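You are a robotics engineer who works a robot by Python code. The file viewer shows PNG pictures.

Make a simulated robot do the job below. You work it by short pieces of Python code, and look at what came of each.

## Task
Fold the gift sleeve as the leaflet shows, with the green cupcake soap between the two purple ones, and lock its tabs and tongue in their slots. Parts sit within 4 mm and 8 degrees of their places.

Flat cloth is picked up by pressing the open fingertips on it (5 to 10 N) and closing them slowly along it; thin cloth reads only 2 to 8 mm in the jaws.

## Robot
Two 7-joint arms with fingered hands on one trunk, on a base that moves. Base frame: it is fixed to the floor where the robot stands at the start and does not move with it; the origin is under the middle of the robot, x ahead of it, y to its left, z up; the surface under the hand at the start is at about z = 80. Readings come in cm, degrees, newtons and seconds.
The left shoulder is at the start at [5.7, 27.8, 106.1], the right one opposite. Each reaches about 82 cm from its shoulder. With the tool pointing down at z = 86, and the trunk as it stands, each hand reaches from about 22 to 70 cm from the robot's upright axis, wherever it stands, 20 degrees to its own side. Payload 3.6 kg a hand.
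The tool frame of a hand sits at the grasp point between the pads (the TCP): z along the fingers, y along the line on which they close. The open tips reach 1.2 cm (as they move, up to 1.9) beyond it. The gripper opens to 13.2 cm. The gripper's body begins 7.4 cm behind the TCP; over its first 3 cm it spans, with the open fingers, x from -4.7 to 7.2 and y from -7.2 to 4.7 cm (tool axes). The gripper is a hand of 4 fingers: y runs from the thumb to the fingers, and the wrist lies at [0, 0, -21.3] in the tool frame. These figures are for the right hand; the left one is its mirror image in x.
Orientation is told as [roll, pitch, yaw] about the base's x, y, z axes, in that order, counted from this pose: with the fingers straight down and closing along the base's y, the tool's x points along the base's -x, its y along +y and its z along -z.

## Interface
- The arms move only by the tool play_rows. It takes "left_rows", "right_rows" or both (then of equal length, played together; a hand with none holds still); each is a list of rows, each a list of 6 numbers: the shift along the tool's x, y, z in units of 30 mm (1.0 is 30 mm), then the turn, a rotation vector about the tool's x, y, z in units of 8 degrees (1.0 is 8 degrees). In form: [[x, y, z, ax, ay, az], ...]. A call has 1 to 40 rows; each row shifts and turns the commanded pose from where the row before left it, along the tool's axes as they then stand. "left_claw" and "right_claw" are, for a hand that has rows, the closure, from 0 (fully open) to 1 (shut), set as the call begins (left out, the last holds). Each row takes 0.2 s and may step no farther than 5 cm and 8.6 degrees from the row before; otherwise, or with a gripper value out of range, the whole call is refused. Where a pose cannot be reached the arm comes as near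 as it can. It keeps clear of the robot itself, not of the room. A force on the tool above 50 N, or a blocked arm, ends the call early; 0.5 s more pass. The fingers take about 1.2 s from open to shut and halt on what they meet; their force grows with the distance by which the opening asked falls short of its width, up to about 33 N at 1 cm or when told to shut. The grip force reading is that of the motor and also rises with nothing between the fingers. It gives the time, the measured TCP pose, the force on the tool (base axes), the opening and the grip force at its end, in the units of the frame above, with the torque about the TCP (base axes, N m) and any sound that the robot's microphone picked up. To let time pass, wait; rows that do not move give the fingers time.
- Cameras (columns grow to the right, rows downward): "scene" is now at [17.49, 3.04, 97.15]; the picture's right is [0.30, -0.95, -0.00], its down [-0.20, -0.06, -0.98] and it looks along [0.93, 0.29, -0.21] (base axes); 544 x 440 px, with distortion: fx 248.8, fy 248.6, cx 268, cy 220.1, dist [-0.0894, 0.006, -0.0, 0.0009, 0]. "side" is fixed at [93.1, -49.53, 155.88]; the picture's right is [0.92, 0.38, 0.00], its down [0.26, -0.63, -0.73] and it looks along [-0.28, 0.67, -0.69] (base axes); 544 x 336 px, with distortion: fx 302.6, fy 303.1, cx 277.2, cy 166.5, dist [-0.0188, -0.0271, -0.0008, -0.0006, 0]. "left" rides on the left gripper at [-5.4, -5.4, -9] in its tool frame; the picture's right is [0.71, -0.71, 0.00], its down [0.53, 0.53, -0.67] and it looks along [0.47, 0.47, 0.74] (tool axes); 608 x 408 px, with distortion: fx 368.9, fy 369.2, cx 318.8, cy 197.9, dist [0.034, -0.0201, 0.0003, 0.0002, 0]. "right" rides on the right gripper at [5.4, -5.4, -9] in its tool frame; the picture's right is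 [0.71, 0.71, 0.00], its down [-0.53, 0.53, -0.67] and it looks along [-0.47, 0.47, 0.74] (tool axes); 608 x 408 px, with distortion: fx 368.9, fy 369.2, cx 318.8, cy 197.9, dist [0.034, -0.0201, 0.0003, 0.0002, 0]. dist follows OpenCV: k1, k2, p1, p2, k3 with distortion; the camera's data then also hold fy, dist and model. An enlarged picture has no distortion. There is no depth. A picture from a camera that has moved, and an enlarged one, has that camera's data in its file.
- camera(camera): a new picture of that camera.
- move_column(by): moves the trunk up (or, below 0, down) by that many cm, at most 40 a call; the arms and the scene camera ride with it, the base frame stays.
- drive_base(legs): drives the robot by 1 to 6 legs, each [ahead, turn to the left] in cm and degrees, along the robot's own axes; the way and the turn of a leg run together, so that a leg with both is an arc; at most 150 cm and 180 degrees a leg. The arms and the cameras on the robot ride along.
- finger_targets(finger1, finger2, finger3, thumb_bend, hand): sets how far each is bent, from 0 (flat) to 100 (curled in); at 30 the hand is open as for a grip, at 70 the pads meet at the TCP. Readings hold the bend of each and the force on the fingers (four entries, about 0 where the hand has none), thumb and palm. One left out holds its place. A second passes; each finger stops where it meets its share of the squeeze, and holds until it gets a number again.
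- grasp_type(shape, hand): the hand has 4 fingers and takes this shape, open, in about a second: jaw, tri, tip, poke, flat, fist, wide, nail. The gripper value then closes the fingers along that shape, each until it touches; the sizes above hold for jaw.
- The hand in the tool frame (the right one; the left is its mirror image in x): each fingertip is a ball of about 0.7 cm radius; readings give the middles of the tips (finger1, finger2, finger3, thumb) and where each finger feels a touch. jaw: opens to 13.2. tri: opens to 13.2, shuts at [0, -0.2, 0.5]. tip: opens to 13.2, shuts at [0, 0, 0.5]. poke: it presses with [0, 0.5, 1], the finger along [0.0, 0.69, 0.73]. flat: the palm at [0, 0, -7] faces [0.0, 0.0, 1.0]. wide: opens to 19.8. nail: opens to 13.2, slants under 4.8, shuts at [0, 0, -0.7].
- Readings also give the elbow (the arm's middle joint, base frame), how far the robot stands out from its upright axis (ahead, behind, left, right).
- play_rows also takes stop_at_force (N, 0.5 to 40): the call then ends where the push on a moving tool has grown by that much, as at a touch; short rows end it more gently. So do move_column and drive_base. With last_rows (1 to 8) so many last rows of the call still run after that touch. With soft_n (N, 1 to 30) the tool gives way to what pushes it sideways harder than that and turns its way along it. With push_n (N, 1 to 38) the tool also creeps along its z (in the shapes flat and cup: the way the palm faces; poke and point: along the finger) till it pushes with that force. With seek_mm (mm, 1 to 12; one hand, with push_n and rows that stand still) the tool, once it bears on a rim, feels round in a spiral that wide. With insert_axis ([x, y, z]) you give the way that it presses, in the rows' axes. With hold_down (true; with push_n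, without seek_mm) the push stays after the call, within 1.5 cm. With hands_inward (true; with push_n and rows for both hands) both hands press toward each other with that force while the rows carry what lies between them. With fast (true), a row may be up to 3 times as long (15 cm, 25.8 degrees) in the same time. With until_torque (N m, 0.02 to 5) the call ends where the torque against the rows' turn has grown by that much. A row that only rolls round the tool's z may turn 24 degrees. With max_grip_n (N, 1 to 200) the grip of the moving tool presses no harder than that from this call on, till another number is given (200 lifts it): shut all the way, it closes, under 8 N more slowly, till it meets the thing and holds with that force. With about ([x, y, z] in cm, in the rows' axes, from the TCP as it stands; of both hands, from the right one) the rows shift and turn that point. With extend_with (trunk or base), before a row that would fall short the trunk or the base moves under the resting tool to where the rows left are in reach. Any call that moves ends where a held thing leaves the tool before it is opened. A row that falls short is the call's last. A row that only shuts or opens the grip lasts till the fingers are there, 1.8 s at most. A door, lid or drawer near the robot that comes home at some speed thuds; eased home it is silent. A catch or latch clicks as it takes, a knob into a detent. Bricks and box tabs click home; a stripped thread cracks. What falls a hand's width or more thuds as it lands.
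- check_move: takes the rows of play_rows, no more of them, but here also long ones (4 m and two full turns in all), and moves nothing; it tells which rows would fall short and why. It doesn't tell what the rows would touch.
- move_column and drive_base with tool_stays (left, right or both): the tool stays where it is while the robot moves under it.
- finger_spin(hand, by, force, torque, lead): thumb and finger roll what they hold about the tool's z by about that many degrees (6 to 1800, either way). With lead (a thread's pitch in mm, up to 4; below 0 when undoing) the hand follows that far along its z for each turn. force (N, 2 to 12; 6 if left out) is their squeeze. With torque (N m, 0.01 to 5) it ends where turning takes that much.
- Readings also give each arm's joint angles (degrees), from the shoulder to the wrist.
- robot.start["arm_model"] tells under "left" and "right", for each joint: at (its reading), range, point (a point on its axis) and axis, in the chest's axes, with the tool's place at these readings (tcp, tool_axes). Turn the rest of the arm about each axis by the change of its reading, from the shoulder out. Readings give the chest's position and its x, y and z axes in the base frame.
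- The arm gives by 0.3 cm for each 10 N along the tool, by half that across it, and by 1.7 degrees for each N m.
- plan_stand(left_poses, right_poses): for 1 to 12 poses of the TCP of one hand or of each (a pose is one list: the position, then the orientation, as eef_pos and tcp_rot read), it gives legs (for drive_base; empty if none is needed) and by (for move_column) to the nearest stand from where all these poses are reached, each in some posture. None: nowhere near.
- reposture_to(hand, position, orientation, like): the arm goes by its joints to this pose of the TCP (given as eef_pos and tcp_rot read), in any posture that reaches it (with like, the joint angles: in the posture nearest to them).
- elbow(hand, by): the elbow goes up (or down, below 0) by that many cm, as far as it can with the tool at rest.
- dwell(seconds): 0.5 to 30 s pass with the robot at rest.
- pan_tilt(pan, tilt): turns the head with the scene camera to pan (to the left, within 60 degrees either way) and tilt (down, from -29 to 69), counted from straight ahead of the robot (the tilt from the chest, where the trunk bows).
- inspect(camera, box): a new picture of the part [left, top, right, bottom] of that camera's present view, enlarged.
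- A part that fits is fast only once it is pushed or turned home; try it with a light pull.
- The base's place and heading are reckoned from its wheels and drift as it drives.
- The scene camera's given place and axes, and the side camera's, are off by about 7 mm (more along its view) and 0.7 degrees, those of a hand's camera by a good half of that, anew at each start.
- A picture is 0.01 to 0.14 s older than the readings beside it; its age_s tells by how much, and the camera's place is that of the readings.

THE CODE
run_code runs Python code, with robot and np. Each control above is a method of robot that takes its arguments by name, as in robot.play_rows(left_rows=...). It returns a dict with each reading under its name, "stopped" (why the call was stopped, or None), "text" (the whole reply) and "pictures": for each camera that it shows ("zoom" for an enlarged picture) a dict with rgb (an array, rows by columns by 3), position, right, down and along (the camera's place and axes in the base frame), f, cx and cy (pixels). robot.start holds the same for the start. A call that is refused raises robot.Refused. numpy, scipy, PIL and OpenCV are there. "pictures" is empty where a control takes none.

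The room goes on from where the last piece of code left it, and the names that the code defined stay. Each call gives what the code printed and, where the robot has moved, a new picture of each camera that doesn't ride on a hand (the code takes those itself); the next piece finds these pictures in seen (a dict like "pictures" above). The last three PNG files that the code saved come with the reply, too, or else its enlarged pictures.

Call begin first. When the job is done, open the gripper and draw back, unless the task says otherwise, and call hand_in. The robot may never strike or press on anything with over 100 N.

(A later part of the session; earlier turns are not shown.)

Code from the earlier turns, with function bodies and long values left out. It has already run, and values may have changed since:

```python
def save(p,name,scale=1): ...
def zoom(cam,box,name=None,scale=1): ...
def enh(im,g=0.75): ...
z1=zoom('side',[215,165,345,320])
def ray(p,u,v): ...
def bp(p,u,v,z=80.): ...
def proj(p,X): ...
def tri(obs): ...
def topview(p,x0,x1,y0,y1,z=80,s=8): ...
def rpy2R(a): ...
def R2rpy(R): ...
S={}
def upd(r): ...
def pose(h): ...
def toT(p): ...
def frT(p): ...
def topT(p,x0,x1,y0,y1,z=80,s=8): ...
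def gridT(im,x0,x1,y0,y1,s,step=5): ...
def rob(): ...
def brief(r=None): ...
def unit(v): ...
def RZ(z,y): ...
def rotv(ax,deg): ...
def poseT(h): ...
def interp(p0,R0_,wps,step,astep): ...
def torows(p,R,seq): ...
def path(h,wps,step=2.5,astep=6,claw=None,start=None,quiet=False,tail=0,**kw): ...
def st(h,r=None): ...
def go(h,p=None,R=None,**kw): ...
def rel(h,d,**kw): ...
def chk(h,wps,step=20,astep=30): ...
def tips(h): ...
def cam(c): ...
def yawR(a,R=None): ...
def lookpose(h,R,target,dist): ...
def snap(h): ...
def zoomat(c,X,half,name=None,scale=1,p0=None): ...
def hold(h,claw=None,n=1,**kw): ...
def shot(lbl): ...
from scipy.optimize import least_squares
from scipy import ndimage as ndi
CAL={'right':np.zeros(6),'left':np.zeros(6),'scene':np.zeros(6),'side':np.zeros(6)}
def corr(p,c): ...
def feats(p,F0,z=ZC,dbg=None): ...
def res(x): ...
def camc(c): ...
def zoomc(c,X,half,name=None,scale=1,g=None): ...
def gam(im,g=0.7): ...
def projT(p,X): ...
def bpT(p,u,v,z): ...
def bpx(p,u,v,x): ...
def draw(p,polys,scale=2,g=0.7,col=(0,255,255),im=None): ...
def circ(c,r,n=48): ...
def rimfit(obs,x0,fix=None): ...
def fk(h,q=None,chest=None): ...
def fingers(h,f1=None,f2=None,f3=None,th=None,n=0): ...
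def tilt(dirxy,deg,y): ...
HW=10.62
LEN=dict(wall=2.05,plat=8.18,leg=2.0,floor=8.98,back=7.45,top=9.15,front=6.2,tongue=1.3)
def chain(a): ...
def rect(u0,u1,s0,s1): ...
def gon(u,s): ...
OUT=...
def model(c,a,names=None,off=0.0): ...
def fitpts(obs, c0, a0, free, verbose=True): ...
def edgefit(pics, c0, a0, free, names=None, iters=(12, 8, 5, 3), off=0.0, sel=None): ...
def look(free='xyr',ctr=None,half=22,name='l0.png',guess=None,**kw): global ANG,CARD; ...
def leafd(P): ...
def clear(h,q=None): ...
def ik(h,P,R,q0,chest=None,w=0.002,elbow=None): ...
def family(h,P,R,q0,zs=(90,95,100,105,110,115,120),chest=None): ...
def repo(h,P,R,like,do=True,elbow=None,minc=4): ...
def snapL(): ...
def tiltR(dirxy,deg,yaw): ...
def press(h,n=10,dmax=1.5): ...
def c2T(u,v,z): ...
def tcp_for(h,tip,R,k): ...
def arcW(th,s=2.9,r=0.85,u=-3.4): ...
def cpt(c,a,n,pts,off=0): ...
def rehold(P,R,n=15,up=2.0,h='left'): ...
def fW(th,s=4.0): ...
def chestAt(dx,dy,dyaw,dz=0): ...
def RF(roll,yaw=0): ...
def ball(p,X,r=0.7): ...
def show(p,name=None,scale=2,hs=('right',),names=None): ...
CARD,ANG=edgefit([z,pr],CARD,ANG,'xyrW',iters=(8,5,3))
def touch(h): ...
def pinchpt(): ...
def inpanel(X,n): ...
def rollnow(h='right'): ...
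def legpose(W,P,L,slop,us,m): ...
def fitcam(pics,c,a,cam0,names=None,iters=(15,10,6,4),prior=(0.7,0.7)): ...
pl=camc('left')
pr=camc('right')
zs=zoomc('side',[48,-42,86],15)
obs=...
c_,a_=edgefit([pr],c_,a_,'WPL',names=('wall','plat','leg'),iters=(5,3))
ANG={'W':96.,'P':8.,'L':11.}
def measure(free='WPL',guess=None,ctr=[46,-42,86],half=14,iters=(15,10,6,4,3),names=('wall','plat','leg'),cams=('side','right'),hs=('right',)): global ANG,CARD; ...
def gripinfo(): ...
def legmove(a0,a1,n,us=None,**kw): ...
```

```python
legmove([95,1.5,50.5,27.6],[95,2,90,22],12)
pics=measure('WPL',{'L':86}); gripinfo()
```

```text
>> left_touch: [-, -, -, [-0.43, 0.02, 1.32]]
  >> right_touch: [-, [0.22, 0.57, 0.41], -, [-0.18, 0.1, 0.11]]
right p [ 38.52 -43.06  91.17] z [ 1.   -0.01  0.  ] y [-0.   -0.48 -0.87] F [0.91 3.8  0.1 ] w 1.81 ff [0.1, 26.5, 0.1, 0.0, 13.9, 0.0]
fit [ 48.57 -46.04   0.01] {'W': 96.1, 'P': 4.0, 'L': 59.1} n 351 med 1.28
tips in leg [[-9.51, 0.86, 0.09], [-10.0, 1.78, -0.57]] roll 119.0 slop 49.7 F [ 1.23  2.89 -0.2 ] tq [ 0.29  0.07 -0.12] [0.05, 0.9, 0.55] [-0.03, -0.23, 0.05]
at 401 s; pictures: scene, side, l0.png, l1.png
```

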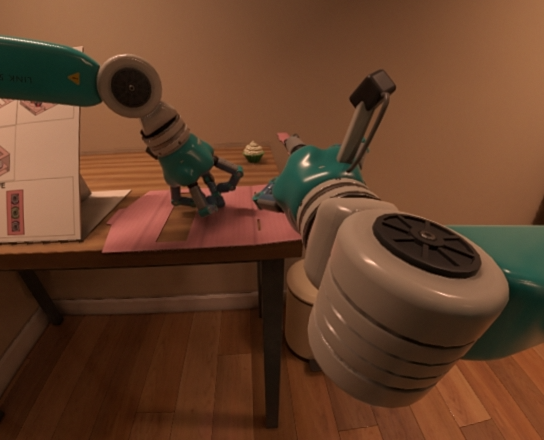

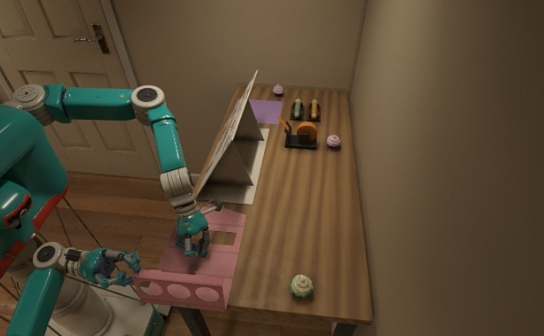

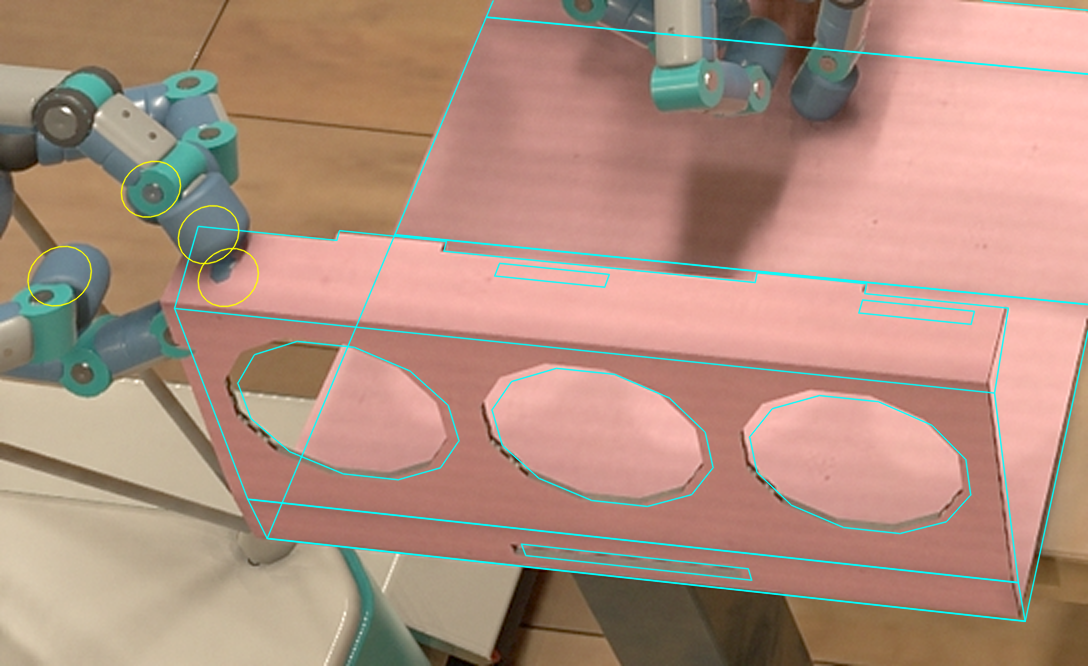

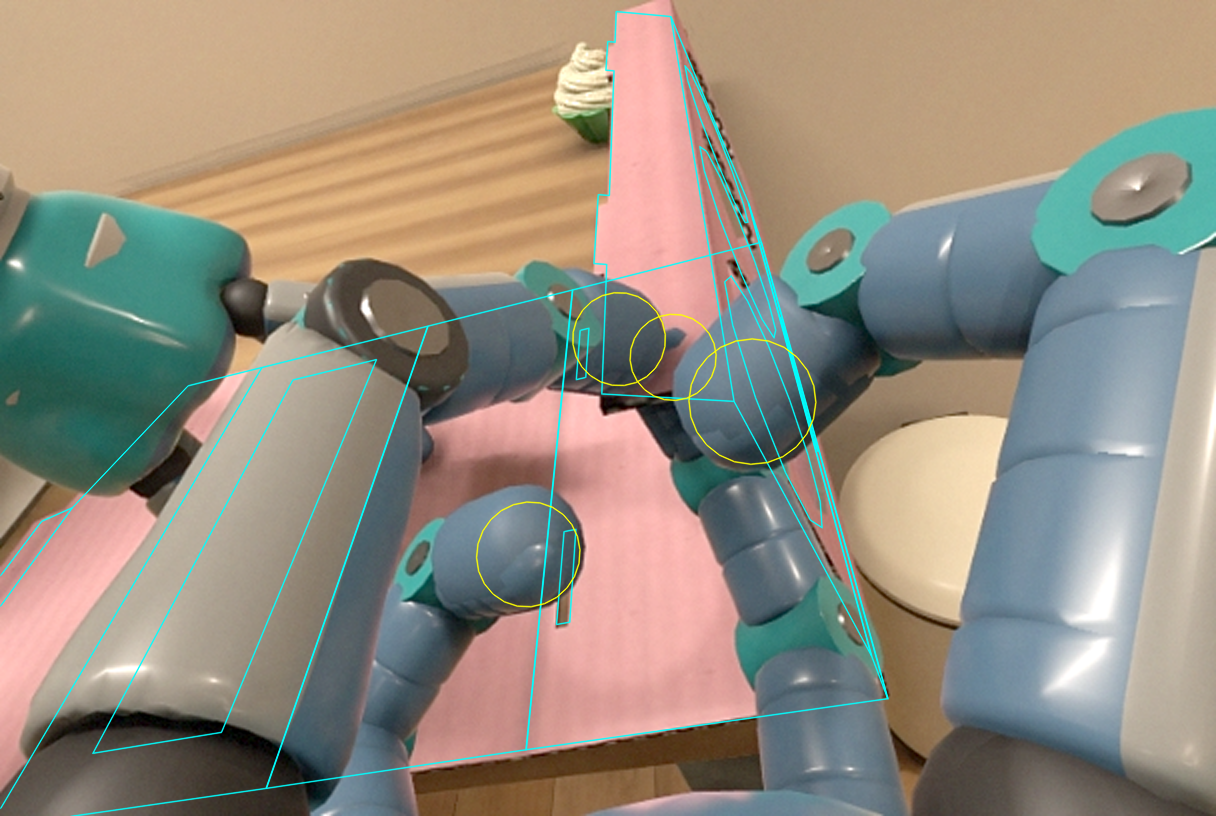

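```python
c_,a_=edgefit(pics,CARD,{'W':96,'P':2,'L':70,'Z':2},'xyrZWPL',names=('floor','wall','plat','leg'),iters=(10,6,4,3))
def rollabout(dr,dp=(0,0,0),n=None,h='right',**kw):
    p,R=poseT(h); t=np.array(S[h+'_fingertips']); m=(t[1]+t[3])/2; X=p+R@m
    n=n or int(max(abs(dr)/3,np.linalg.norm(dp)/0.2,1)+.99); seq=[]
    for k in np.linspace(0,1,n+1)[1:]:
        Q=rotv([1,0,0],-dr*k)@R; seq.append((X+np.array(dp)*k-Q@m,Q))
    return path(h,seq,step=0.5,astep=5,tail=3,**kw)
rollabout(-24,(0,0,-0.3))
pics=measure('xyrZWPL',{'L':70,'Z':0,'P':2},names=('floor','wall','plat','leg')); gripinfo()
```

```text
fit [ 48.47 -45.89   0.36] {'W': 88.6, 'P': 7.6, 'L': 74.4, 'Z': 3.0} n 448 med 0.65
  >> left_touch: [-, -, -, [-0.42, 0.15, 1.27]]
  >> right_touch: [-, [0.04, 0.46, 0.44], -, [-0.08, 0.26, 0.06]]
right p [ 38.59 -43.18  90.92] z [ 1. -0. -0.] y [-0.   -0.09 -1.  ] F [ 1.82  1.24 -0.1 ] w 1.79 ff [0.1, 10.1, 0.1, 0.1, 10.3, 0.1]
fit [ 48.43 -45.9    0.12] {'W': 95.1, 'P': 4.9, 'L': 56.8, 'Z': -0.4} n 427 med 0.61
tips in leg [[-9.29, 0.94, 0.55], [-9.84, 1.43, -0.29]] roll 95.1 slop 28.7 F [1.98 0.36 0.17] tq [0.02 0.06 0.02] [0.05, 0.9, 0.55] [0.02, -0.07, -0.01]
at 403 s; pictures: scene, side, l0.png, l1.png
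```

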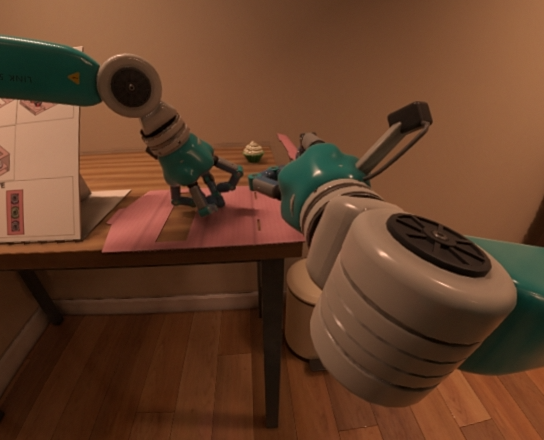

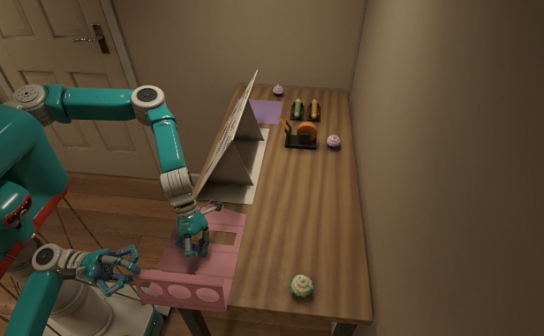

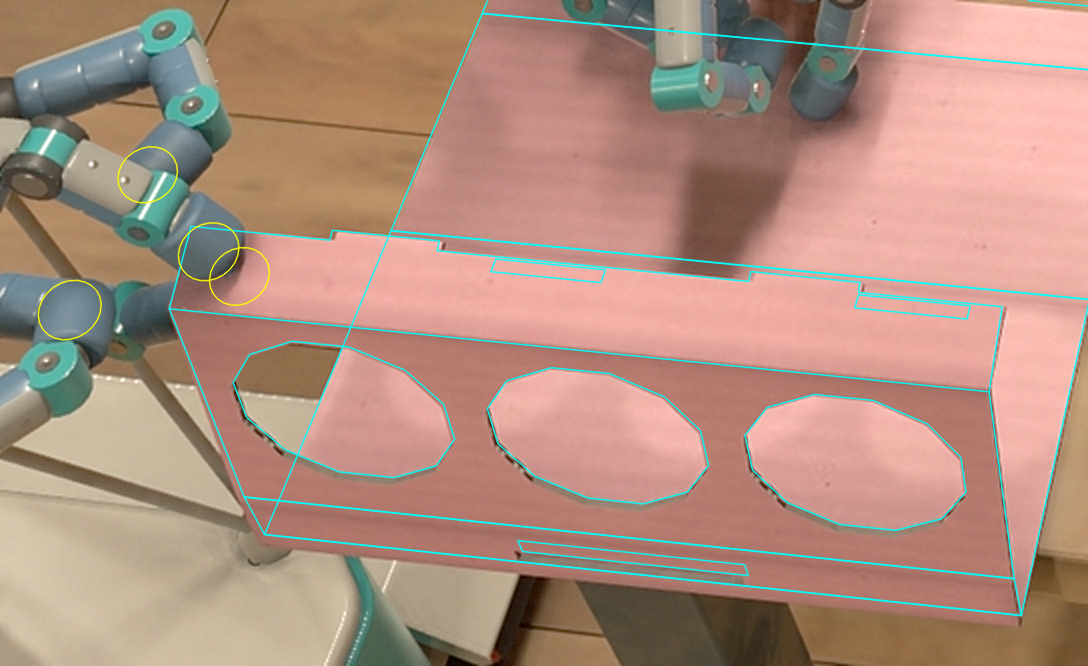

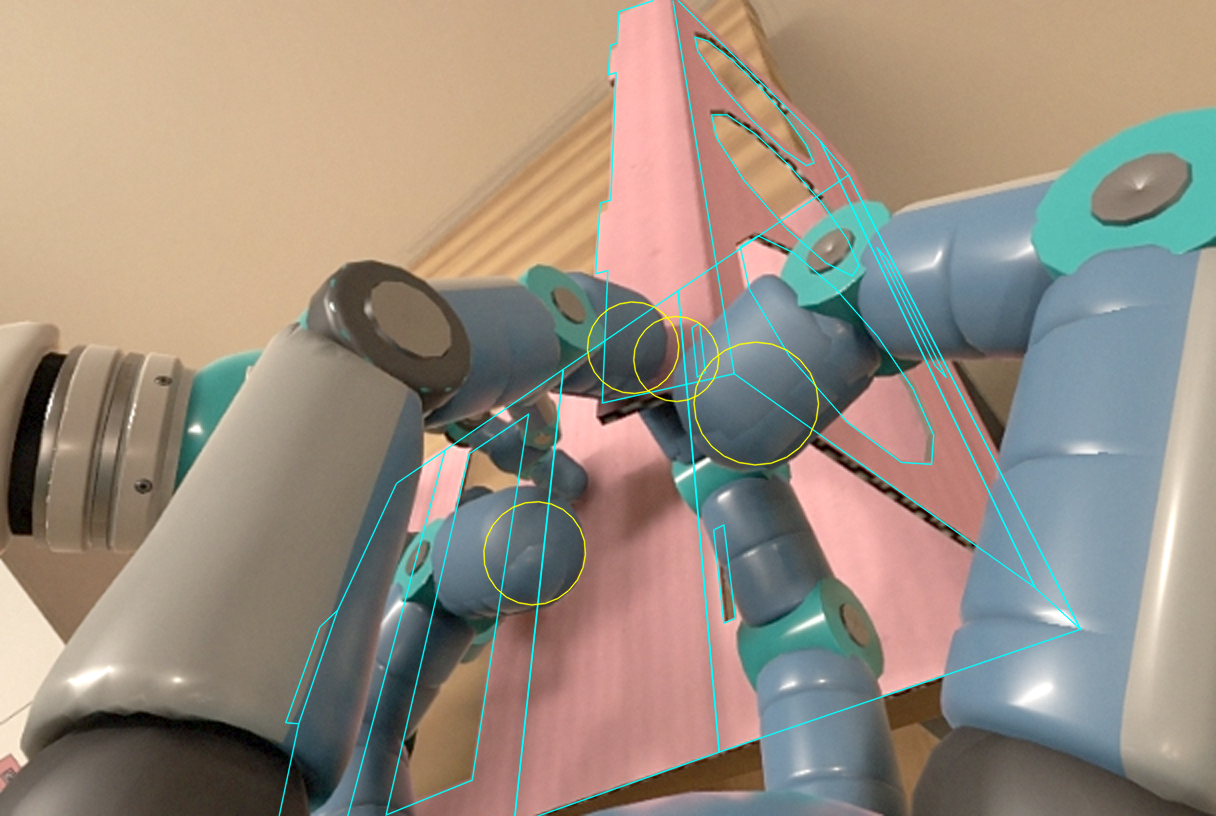

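```python
fingers('right',None,85,None,80,n=2)
def pinmove(a0,a1,r0,r1,n,us=None,**kw):
    m=pinchpt(); us=us if us is not None else inpanel(tips('right')[[1,3]],'leg').mean(0)[:2]; seq=[]
    for t in np.linspace(0,1,n+1)[1:]:
        W,P,L=np.array(a0,float)+(np.array(a1,float)-a0)*t; R=RF(r0+(r1-r0)*t,CARD[2])
        seq.append((cpt(CARD,{'W':W,'P':P,'L':L},'leg',us)[0]-R@m,R))
    return path('right',seq,step=0.4,astep=4,tail=3,**kw)
pics=measure('xyrWPL',names=('floor','wall','plat','leg')); gripinfo()
pinmove([ANG['W'],ANG['P'],ANG['L']],[94,1,100],95,91,12)
pics=measure('xyrZWPL',{'L':88,'Z':-1,'P':2,'W':95},names=('floor','wall','plat','leg')); gripinfo()
```

```text
right bend [76.0, 68.0, 76.0, 75.0] tips [[1.93, 0.0, -2.72], [0.06, 1.06, 0.55], [-2.01, 0.04, -2.7], [0.03, 0.04, 0.07]] ff [0.0, 10.3, 0.0, 0.0, 11.8, 0.0]
fit [ 48.43 -45.92   0.14] {'W': 95.0, 'P': 4.9, 'L': 62.7, 'Z': -0.4} n 432 med 0.71
tips in leg [[-9.45, 0.97, 0.5], [-9.93, 1.4, -0.43]] roll 95.1 slop 22.9 F [1.26 0.62 1.64] tq [0.02 0.06 0.06] [0.06, 1.06, 0.55] [0.03, 0.04, 0.07]
  >> left_touch: [-, -, -, [-0.37, 0.01, 1.33]]
  >> right_touch: [-, [0.08, 0.62, 0.55], -, [0.08, 0.26, 0.06]]
right p [ 38.46 -44.    90.84] z [ 1. -0.  0.] y [ 0.   -0.02 -1.  ] F [2.26 1.31 6.7 ] w 1.88 ff [0.0, 7.3, 0.0, 0.0, 13.6, 0.0]
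fit [ 48.44 -46.16   0.09] {'W': 97.9, 'P': -2.4, 'L': 77.1, 'Z': -0.2} n 460 med 0.71
tips in leg [[-9.45, 0.97, 0.53], [-9.91, 1.17, -0.4]] roll 91.0 slop 8.5 F [1.69 1.32 6.64] tq [ 0.02  0.02 -0.01] [0.09, 0.99, 0.52] [0.03, 0.04, 0.07]
at 408 s; pictures: scene, side, l0.png, l1.png
```

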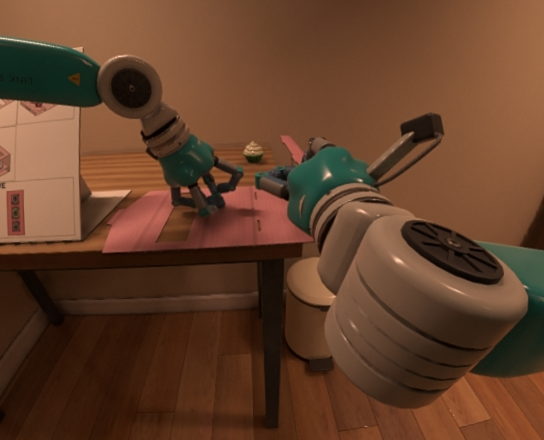

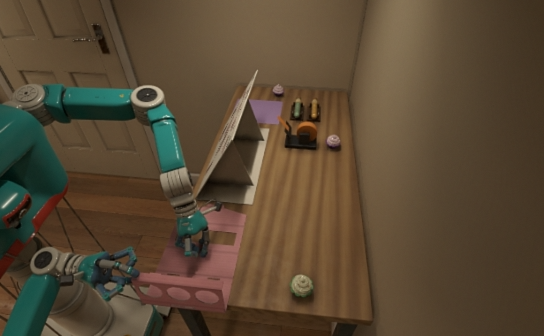

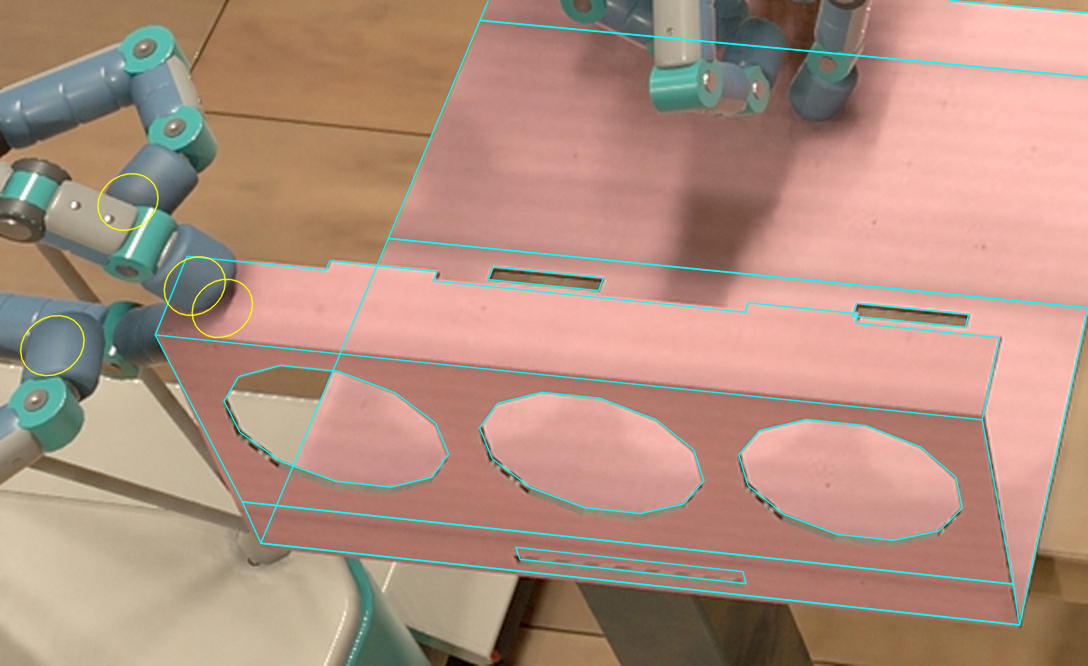

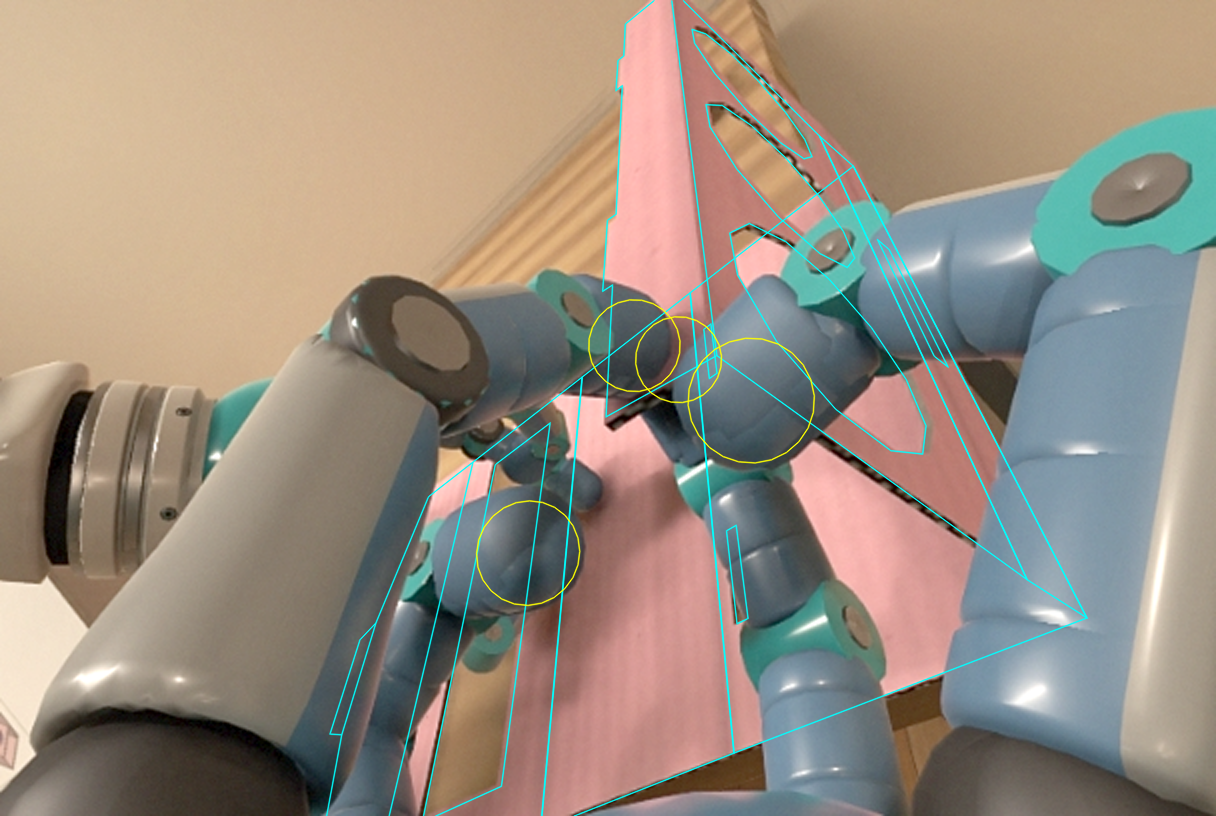

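```python
rollabout(6,(0,0.1,-0.45))
pics=measure('xyrZWPL',{'L':92},names=('floor','wall','plat','leg')); gripinfo()
fingers('right',None,62,None,None,n=2)
rollabout(6,(0,0.0,-0.4))
pics=measure('xyrZWPL',{'L':ANG['L']+15},names=('floor','wall','plat','leg')); gripinfo()
```

```text
>> left_touch: [-, -, -, [-0.42, 0.0, 1.28]]
  >> right_touch: [-, [0.02, 0.41, 0.41], -, [-0.01, 0.3, 0.13]]
right p [ 38.54 -43.59  90.39] z [1.   0.   0.01] y [ 0.01 -0.13 -0.99] F [0.77 1.55 7.9 ] w 1.93 ff [0.0, 6.8, 0.0, 0.0, 15.1, 0.0]
fit [ 48.43 -46.15   0.2 ] {'W': 99.2, 'P': -2.9, 'L': 90.0, 'Z': -0.5} n 479 med 0.7
tips in leg [[-9.49, 1.42, 0.54], [-9.77, 1.35, -0.43]] roll 97.3 slop 1.5 F [0.87 1.79 8.45] tq [-0.05  0.05  0.01] [-0.02, 0.89, 0.38] [0.08, -0.08, 0.11]
right bend [76.0, 62.0, 76.0, 73.0] tips [[1.93, 0.0, -2.72], [0.05, 2.15, 0.42], [-2.01, 0.04, -2.7], [0.04, -0.32, 0.32]] ff [0.0, 0.0, 0.0, 0.0, 4.7, 0.1]
  >> left_touch: [-, -, -, [-0.46, 0.0, 1.33]]
  >> right_touch: [-, -, -, [0.03, -0.19, 0.25]]
right p [ 38.43 -43.65  89.97] z [ 1.   -0.    0.01] y [ 0.   -0.22 -0.97] F [-3.17  1.98  5.6 ] w 2.12 ff [0.0, 0.0, 0.0, 0.1, 6.2, 0.0]
fit [ 48.44 -46.17   0.28] {'W': 101.5, 'P': -4.0, 'L': 93.4, 'Z': -0.8} n 485 med 0.7
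tips in leg [[-9.57, 1.08, 2.07], [-9.79, 1.28, -0.56]] roll 103.0 slop 2.9 F [-3.2   1.57  5.98] tq [-0.04 -0.02 -0.03] [0.05, 2.15, 0.42] [-0.01, -0.49, 0.21]
at 412 s; pictures: scene, side, l0.png, l1.png
```

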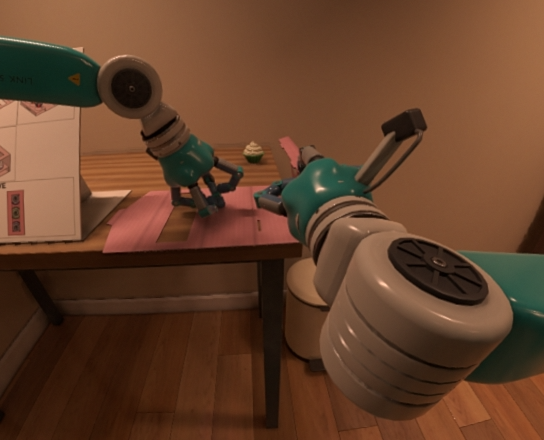

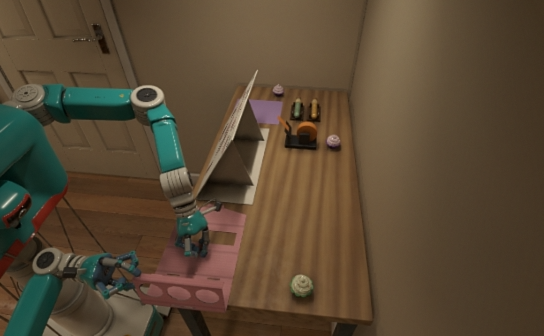

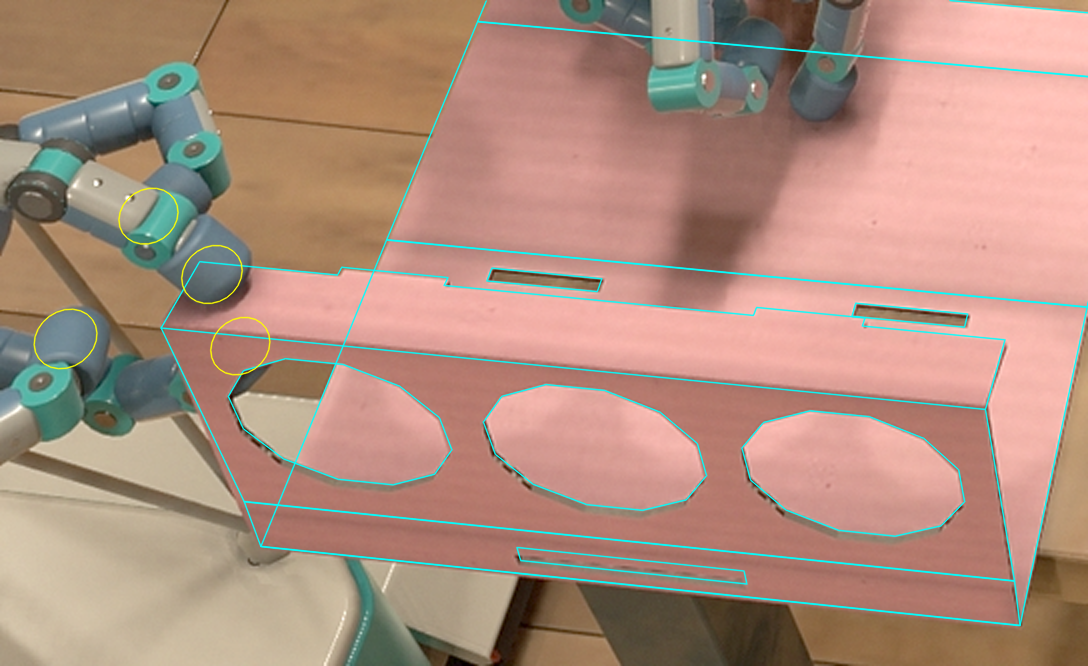

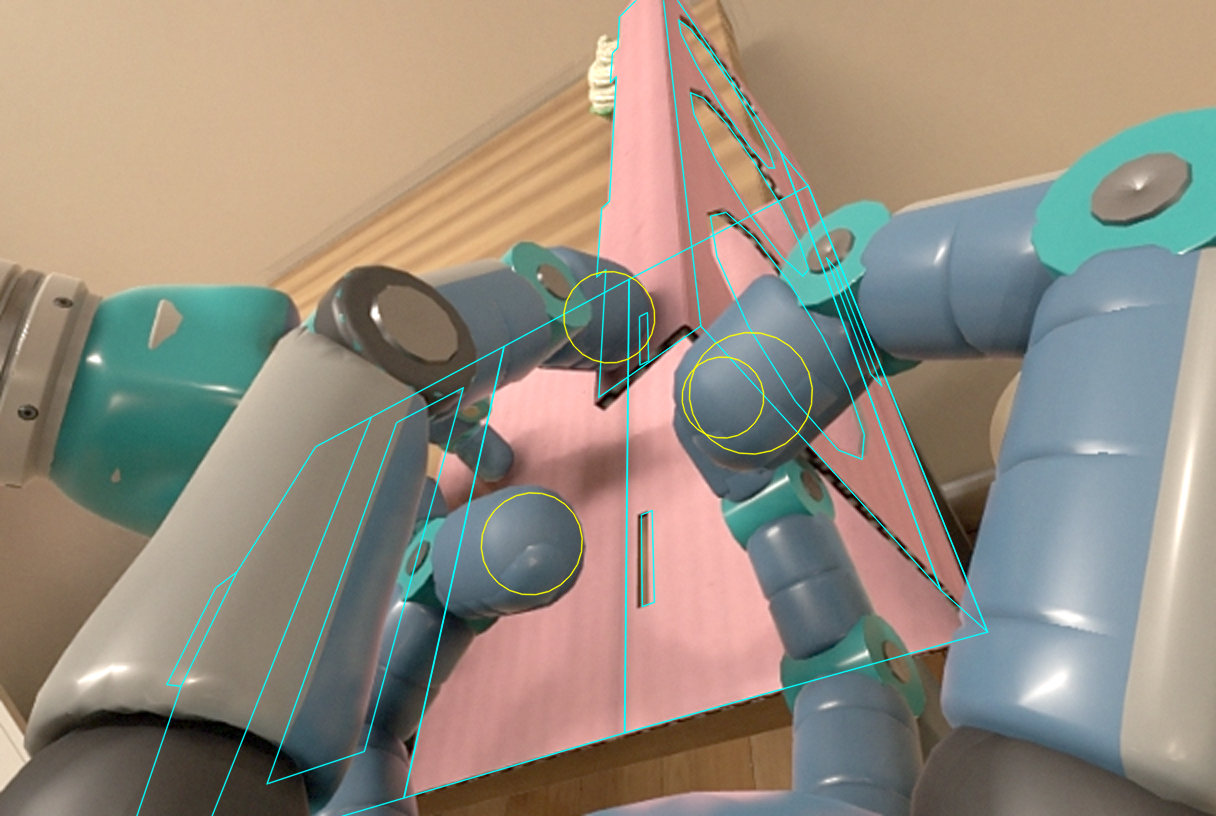

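```python
def thumbmove(a1,r1,n,extra=(0,0,0),k=3,**kw):
    m=np.array(S['right_fingertips'][k]); q=inpanel(tips('right')[k],'leg')[0]; a0=np.array([ANG['W'],ANG['P'],ANG['L']]); r0=rollnow(); seq=[]
    X0=tips('right')[k]; Y0=cpt(CARD,dict(zip('WPL',a0)),'leg',q[:2],q[2])[0]
    for t in np.linspace(0,1,n+1)[1:]:
        a=a0+(np.array(a1,float)-a0)*t; R=RF(r0+(r1-r0)*t,CARD[2])
        seq.append((X0+cpt(CARD,dict(zip('WPL',a)),'leg',q[:2],q[2])[0]-Y0+np.array(extra)*t-R@m,R))
    return path('right',seq,step=0.4,astep=4,tail=3,**kw)
thumbmove([101,-3,112],107,8)
pics=measure('xyrZWPL',{'L':108},names=('floor','wall','plat','leg')); gripinfo()
thumbmove([101,-3,126],107,8)
pics=measure('xyrZWPL',{'L':ANG['L']+12},names=('floor','wall','plat','leg')); gripinfo()
```

```text
>> left_touch: [-, -, -, [-0.39, -0.01, 1.29]]
  >> right_touch: [-, -, -, [0.11, -0.19, 0.41]]
right p [ 38.28 -43.53  89.43] z [1.   0.01 0.  ] y [ 0.01 -0.29 -0.96] F [-3.09  2.26  6.6 ] w 2.19 ff [0.0, 0.3, 0.0, 0.0, 6.5, 0.0]
fit [ 48.46 -46.19   0.38] {'W': 101.9, 'P': -3.1, 'L': 108.0, 'Z': -0.6} n 486 med 0.67
tips in leg [[-9.74, 1.65, 2.22], [-9.73, 1.22, -0.47]] roll 106.8 slop -9.3 F [-3.29  1.8   6.6 ] tq [-0.02 -0.01  0.05] [0.05, 2.15, 0.42] [0.03, -0.58, 0.44]
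  >> left_touch: [-, -, -, [-0.38, -0.08, 1.29]]
  >> right_touch: [-, [0.58, 3.61, -0.33], -, [0.24, -0.35, 0.56]]
right p [ 38.34 -43.82  89.26] z [ 1.    0.01 -0.  ] y [ 0.   -0.29 -0.96] F [-2.57  1.9   7.9 ] w 2.27 ff [0.0, 0.5, 0.0, 0.0, 6.4, 0.1]
fit [ 48.47 -46.21   0.51] {'W': 100.4, 'P': -2.8, 'L': 119.8, 'Z': -0.8} n 481 med 0.9
tips in leg [[-9.71, 2.17, 1.92], [-9.64, 1.23, -0.68]] roll 107.0 slop -19.6 F [-2.46  1.89  7.49] tq [ 0.   -0.06  0.03] [-0.04, 2.06, 0.4] [-0.02, -0.71, 0.47]
at 417 s; pictures: scene, side, l0.png, l1.png
```

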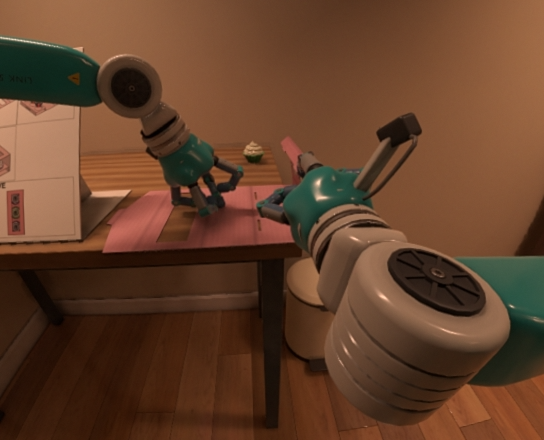

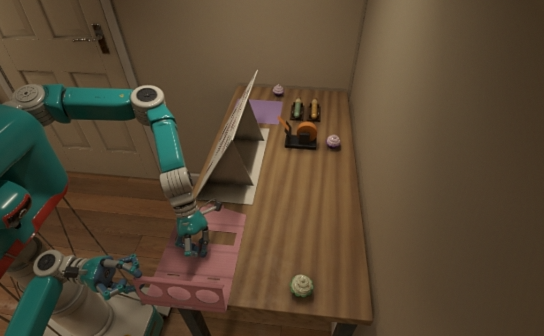

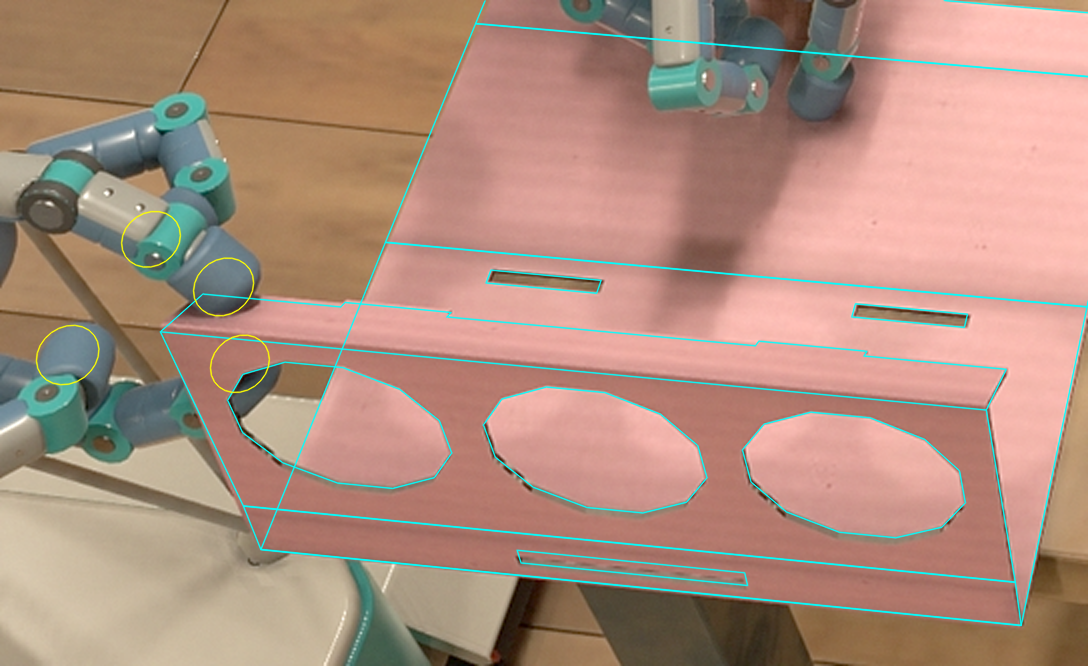

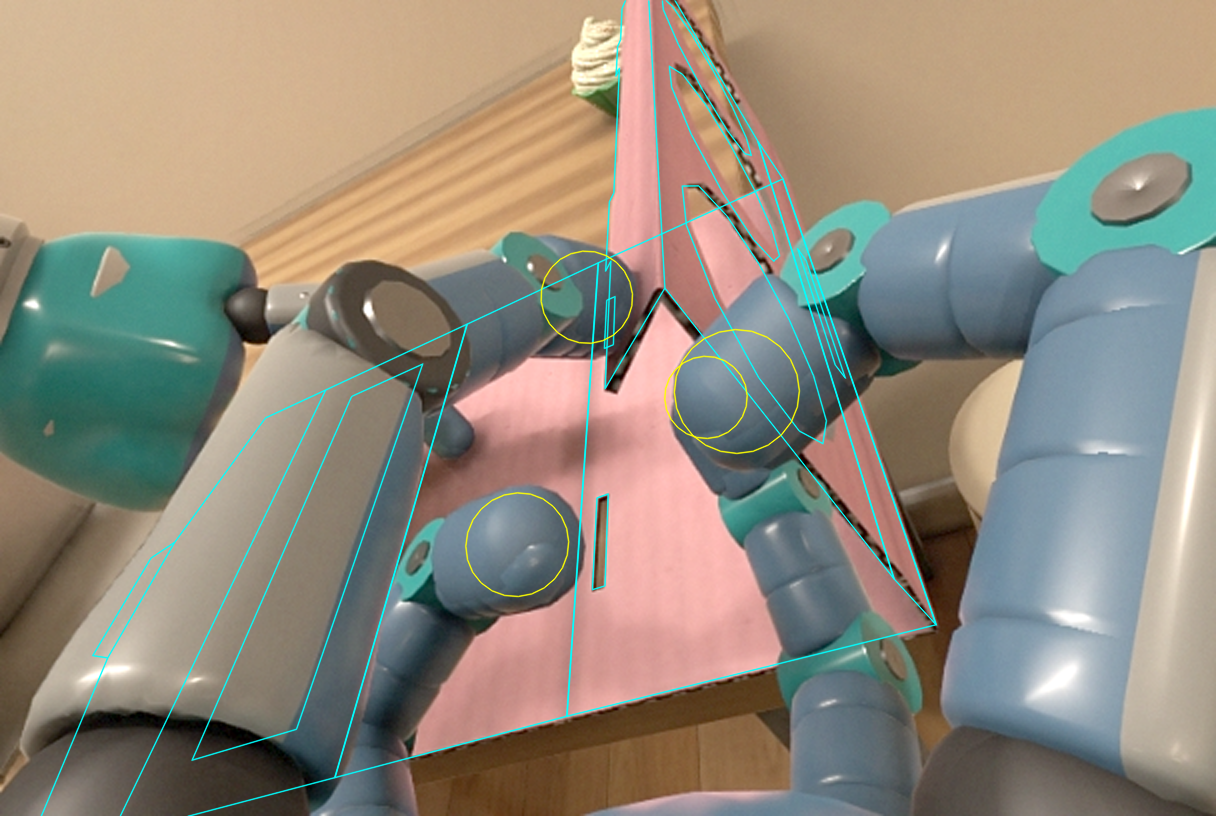

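```python
thumbmove([96,0,75],95,10,extra=(0,0,0.3))
fingers('right',None,58,None,60,n=1)
rel('right',[-3.5,0,0],step=0.7); rel('right',[0,-7,0],tail=1)
pics=measure('xyrWPL',{'L':83,'W':95,'P':0,'Z':0},names=('floor','wall','plat','leg'),cams=('scene','side'),hs=())
```

```text
STOPPED: stopped in row 3 (right hand): the held thing left the tool; the commanded pose is now the measured one
  >> left_touch: [-, -, -, [-0.41, 0.02, 1.18]]
  >> right_touch: [-, -, -, [0.23, -0.15, 0.42]]
right p [ 38.3  -43.64  89.42] z [ 1.    0.01 -0.  ] y [ 0.   -0.27 -0.96] F [-0.32  1.76  4.6 ] w 2.19 ff [0.0, 0.1, 0.0, 0.1, 4.3, 0.1]
right bend [76.0, 57.0, 76.0, 61.0] tips [[1.93, 0.0, -2.72], [0.01, 2.87, 0.56], [-2.01, 0.04, -2.7], [0.05, -2.02, 0.32]] ff [0.1, 0.0, 0.0, 0.0, 0.0, 0.1]
  >> left_touch: [-, -, -, [-0.44, 0.06, 1.29]]
right p [ 34.79 -43.69  89.13] z [ 1.    0.01 -0.  ] y [ 0.   -0.28 -0.96] F [0.15 0.16 0.3 ] w 2.62 ff [0.0, 0.1, 0.1, 0.0, 0.0, 0.0]
  >> left_touch: [-, -, -, [-0.48, 0.11, 1.33]]
right p [ 34.94 -50.84  89.27] z [ 1.    0.01 -0.  ] y [-0.   -0.28 -0.96] F [ 0.55 -0.27  0.1 ] w 2.62 ff [0.0, 0.0, 0.0, 0.0, 0.0, 0.1]
fit [ 48.48 -46.16   0.33] {'W': 96.2, 'P': -1.8, 'L': 86.3, 'Z': 0.0} n 499 med 0.67
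at 422 s; pictures: scene, side, l0.png, l1.png
```

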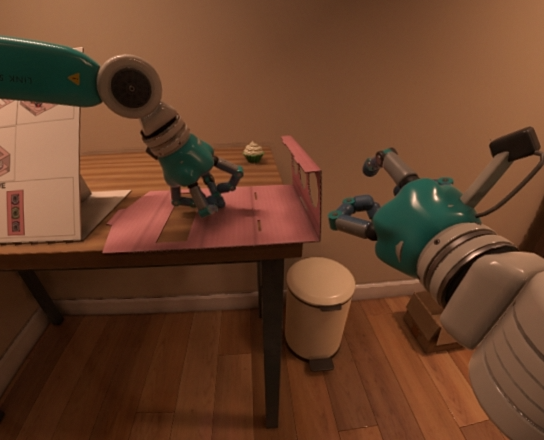

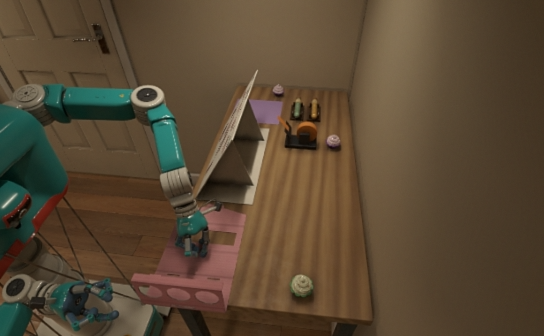

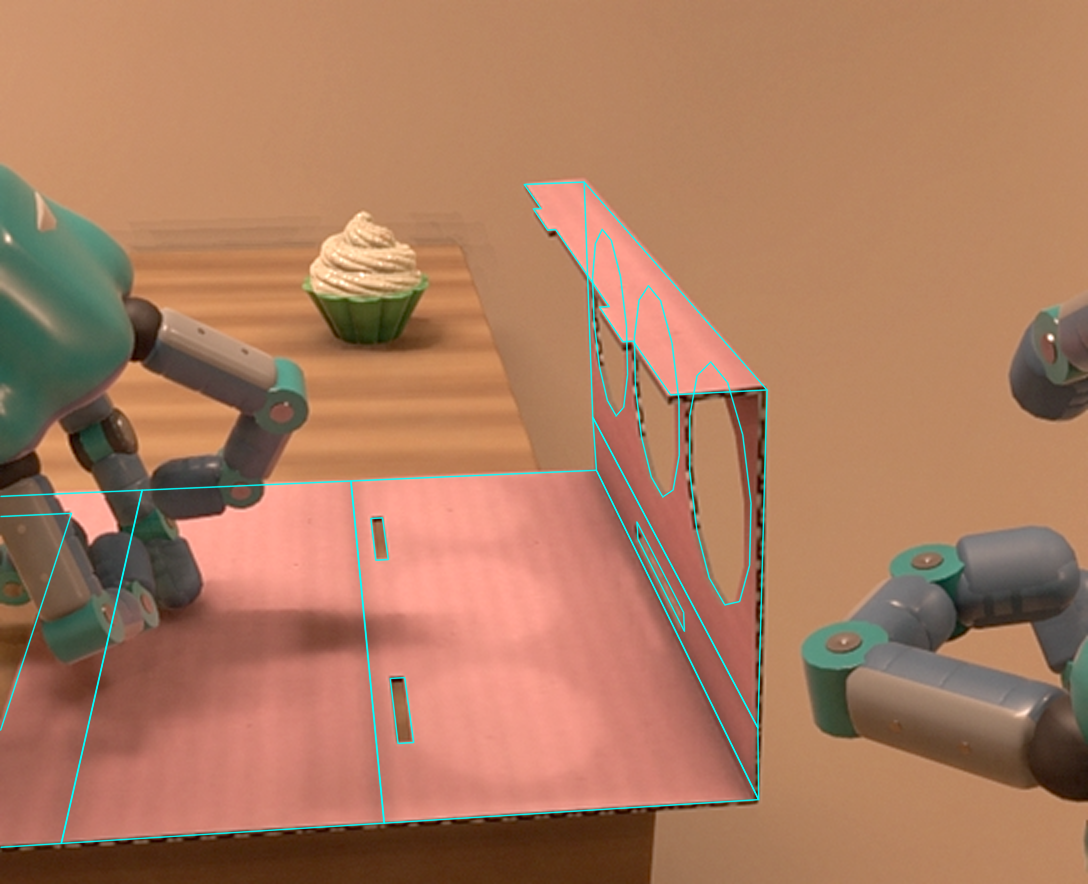

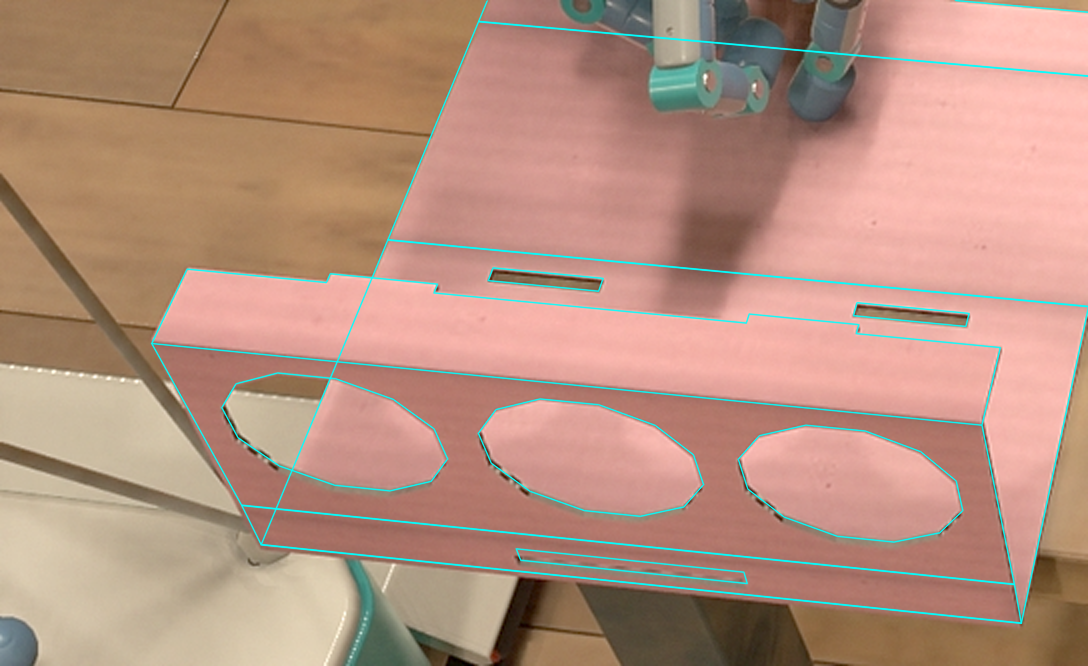

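```python
t0=tips('left')[3]; c0=list(CARD)
r=rel('left',[0.0,1.15,0],step=0.15,push_n=13,tail=1); d=tips('left')[3]-t0; print(d)
ANG={'W':95.5,'P':-1,'L':86}
z=look(guess=[c0[0]+d[0],c0[1]+d[1],c0[2]],free='xyrW',half=24,ctr=[45,-30,84],iters=(15,8,5,3),name='l0.png')
print(inpanel(tips('left')[3],'floor'))
upd(robot.grasp_type(shape='jaw',hand='right')); upd(robot.grasp_type(shape='poke',hand='right'))
RP=tiltR([.75,.66],30,135)
go('right',[33,-55,100],RF(100))
for ze in (100,108,116):
    q,e=ik('right',np.array([43.5,-44.5,92]),RP,[80,30,-70,100,90,-60,-130],elbow=ze); print(q.round(),round(e,1),fk('right',q)[0][3].round())
print(S['right_joint angles'])
chk('right',[([40,-52,100],RP),([43.5,-44.5,92],RP),([43.5,-38,88],RP)],step=5,astep=15)
```

```text
>> left_touch: [-, -, -, [-0.48, -0.04, 1.35]]
left p [ 48.96 -30.74  81.4 ] z [ 0.27 -0.4  -0.87] y [-0.96 -0.06 -0.27] F [ 2.89 -4.71 18.1 ] w 0.02 ff [0.0, 0.1, 0.0, 0.0, 17.0, 0.0]
[-0.07  0.64 -0.25]
fit [ 48.28 -45.56  -0.13] {'W': 95.0, 'P': -1.0, 'L': 86.0} n 453 med 0.5
[[ 0.87 14.59  0.79]]
  >> left_touch: [-, -, -, [-0.43, -0.01, 1.31]]
  >> right hand out of reach, approached as far as the arm can: row 4 (row 4: joint 4 at its end (1 is at the shoulder); short by 2.0 cm and 1.0 degrees)
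right p [ 33.91 -53.28  96.02] z [ 1.    0.01 -0.01] y [-0.   -0.21 -0.98] F [-0.12 -0.07 -0.4 ] w 0.0 ff [0.0, 0.0, 0.1, 0.0, 0.0, 0.1]
[  61.   37.  -43.  108.   59.  -86. -157.] 0.0 [ 24. -76. 100.]
[  75.   47.  -63.  108.   68.  -70. -149.] 0.0 [ 25. -78. 108.]
[  92.   52.  -84.  109.   76.  -54. -143.] 0.0 [ 25. -78. 116.]
[-2.1, 12.3, -36.6, 143.9, 135.9, 57.0, 24.1]
right hand would fall short: row 1, 2, 3, 4, 5, 6, 7, 8, 9, 10 (row 1: joint 4 at its end (1 is at the shoulder); short by 1.4 cm and 14.0 degrees; another posture of the arm reaches the last pose; with extend_with the robot looks for a place from which the rows are in reach)
right fingertips at the last pose, as now bent (base frame): [[53.2, -26.3, 90.4], [50.8, -26.8, 89.4], [49.8, -24.4, 90.2], [52.4, -24.0, 87.5]]
at 429 s; pictures: scene, side, l0.png
```

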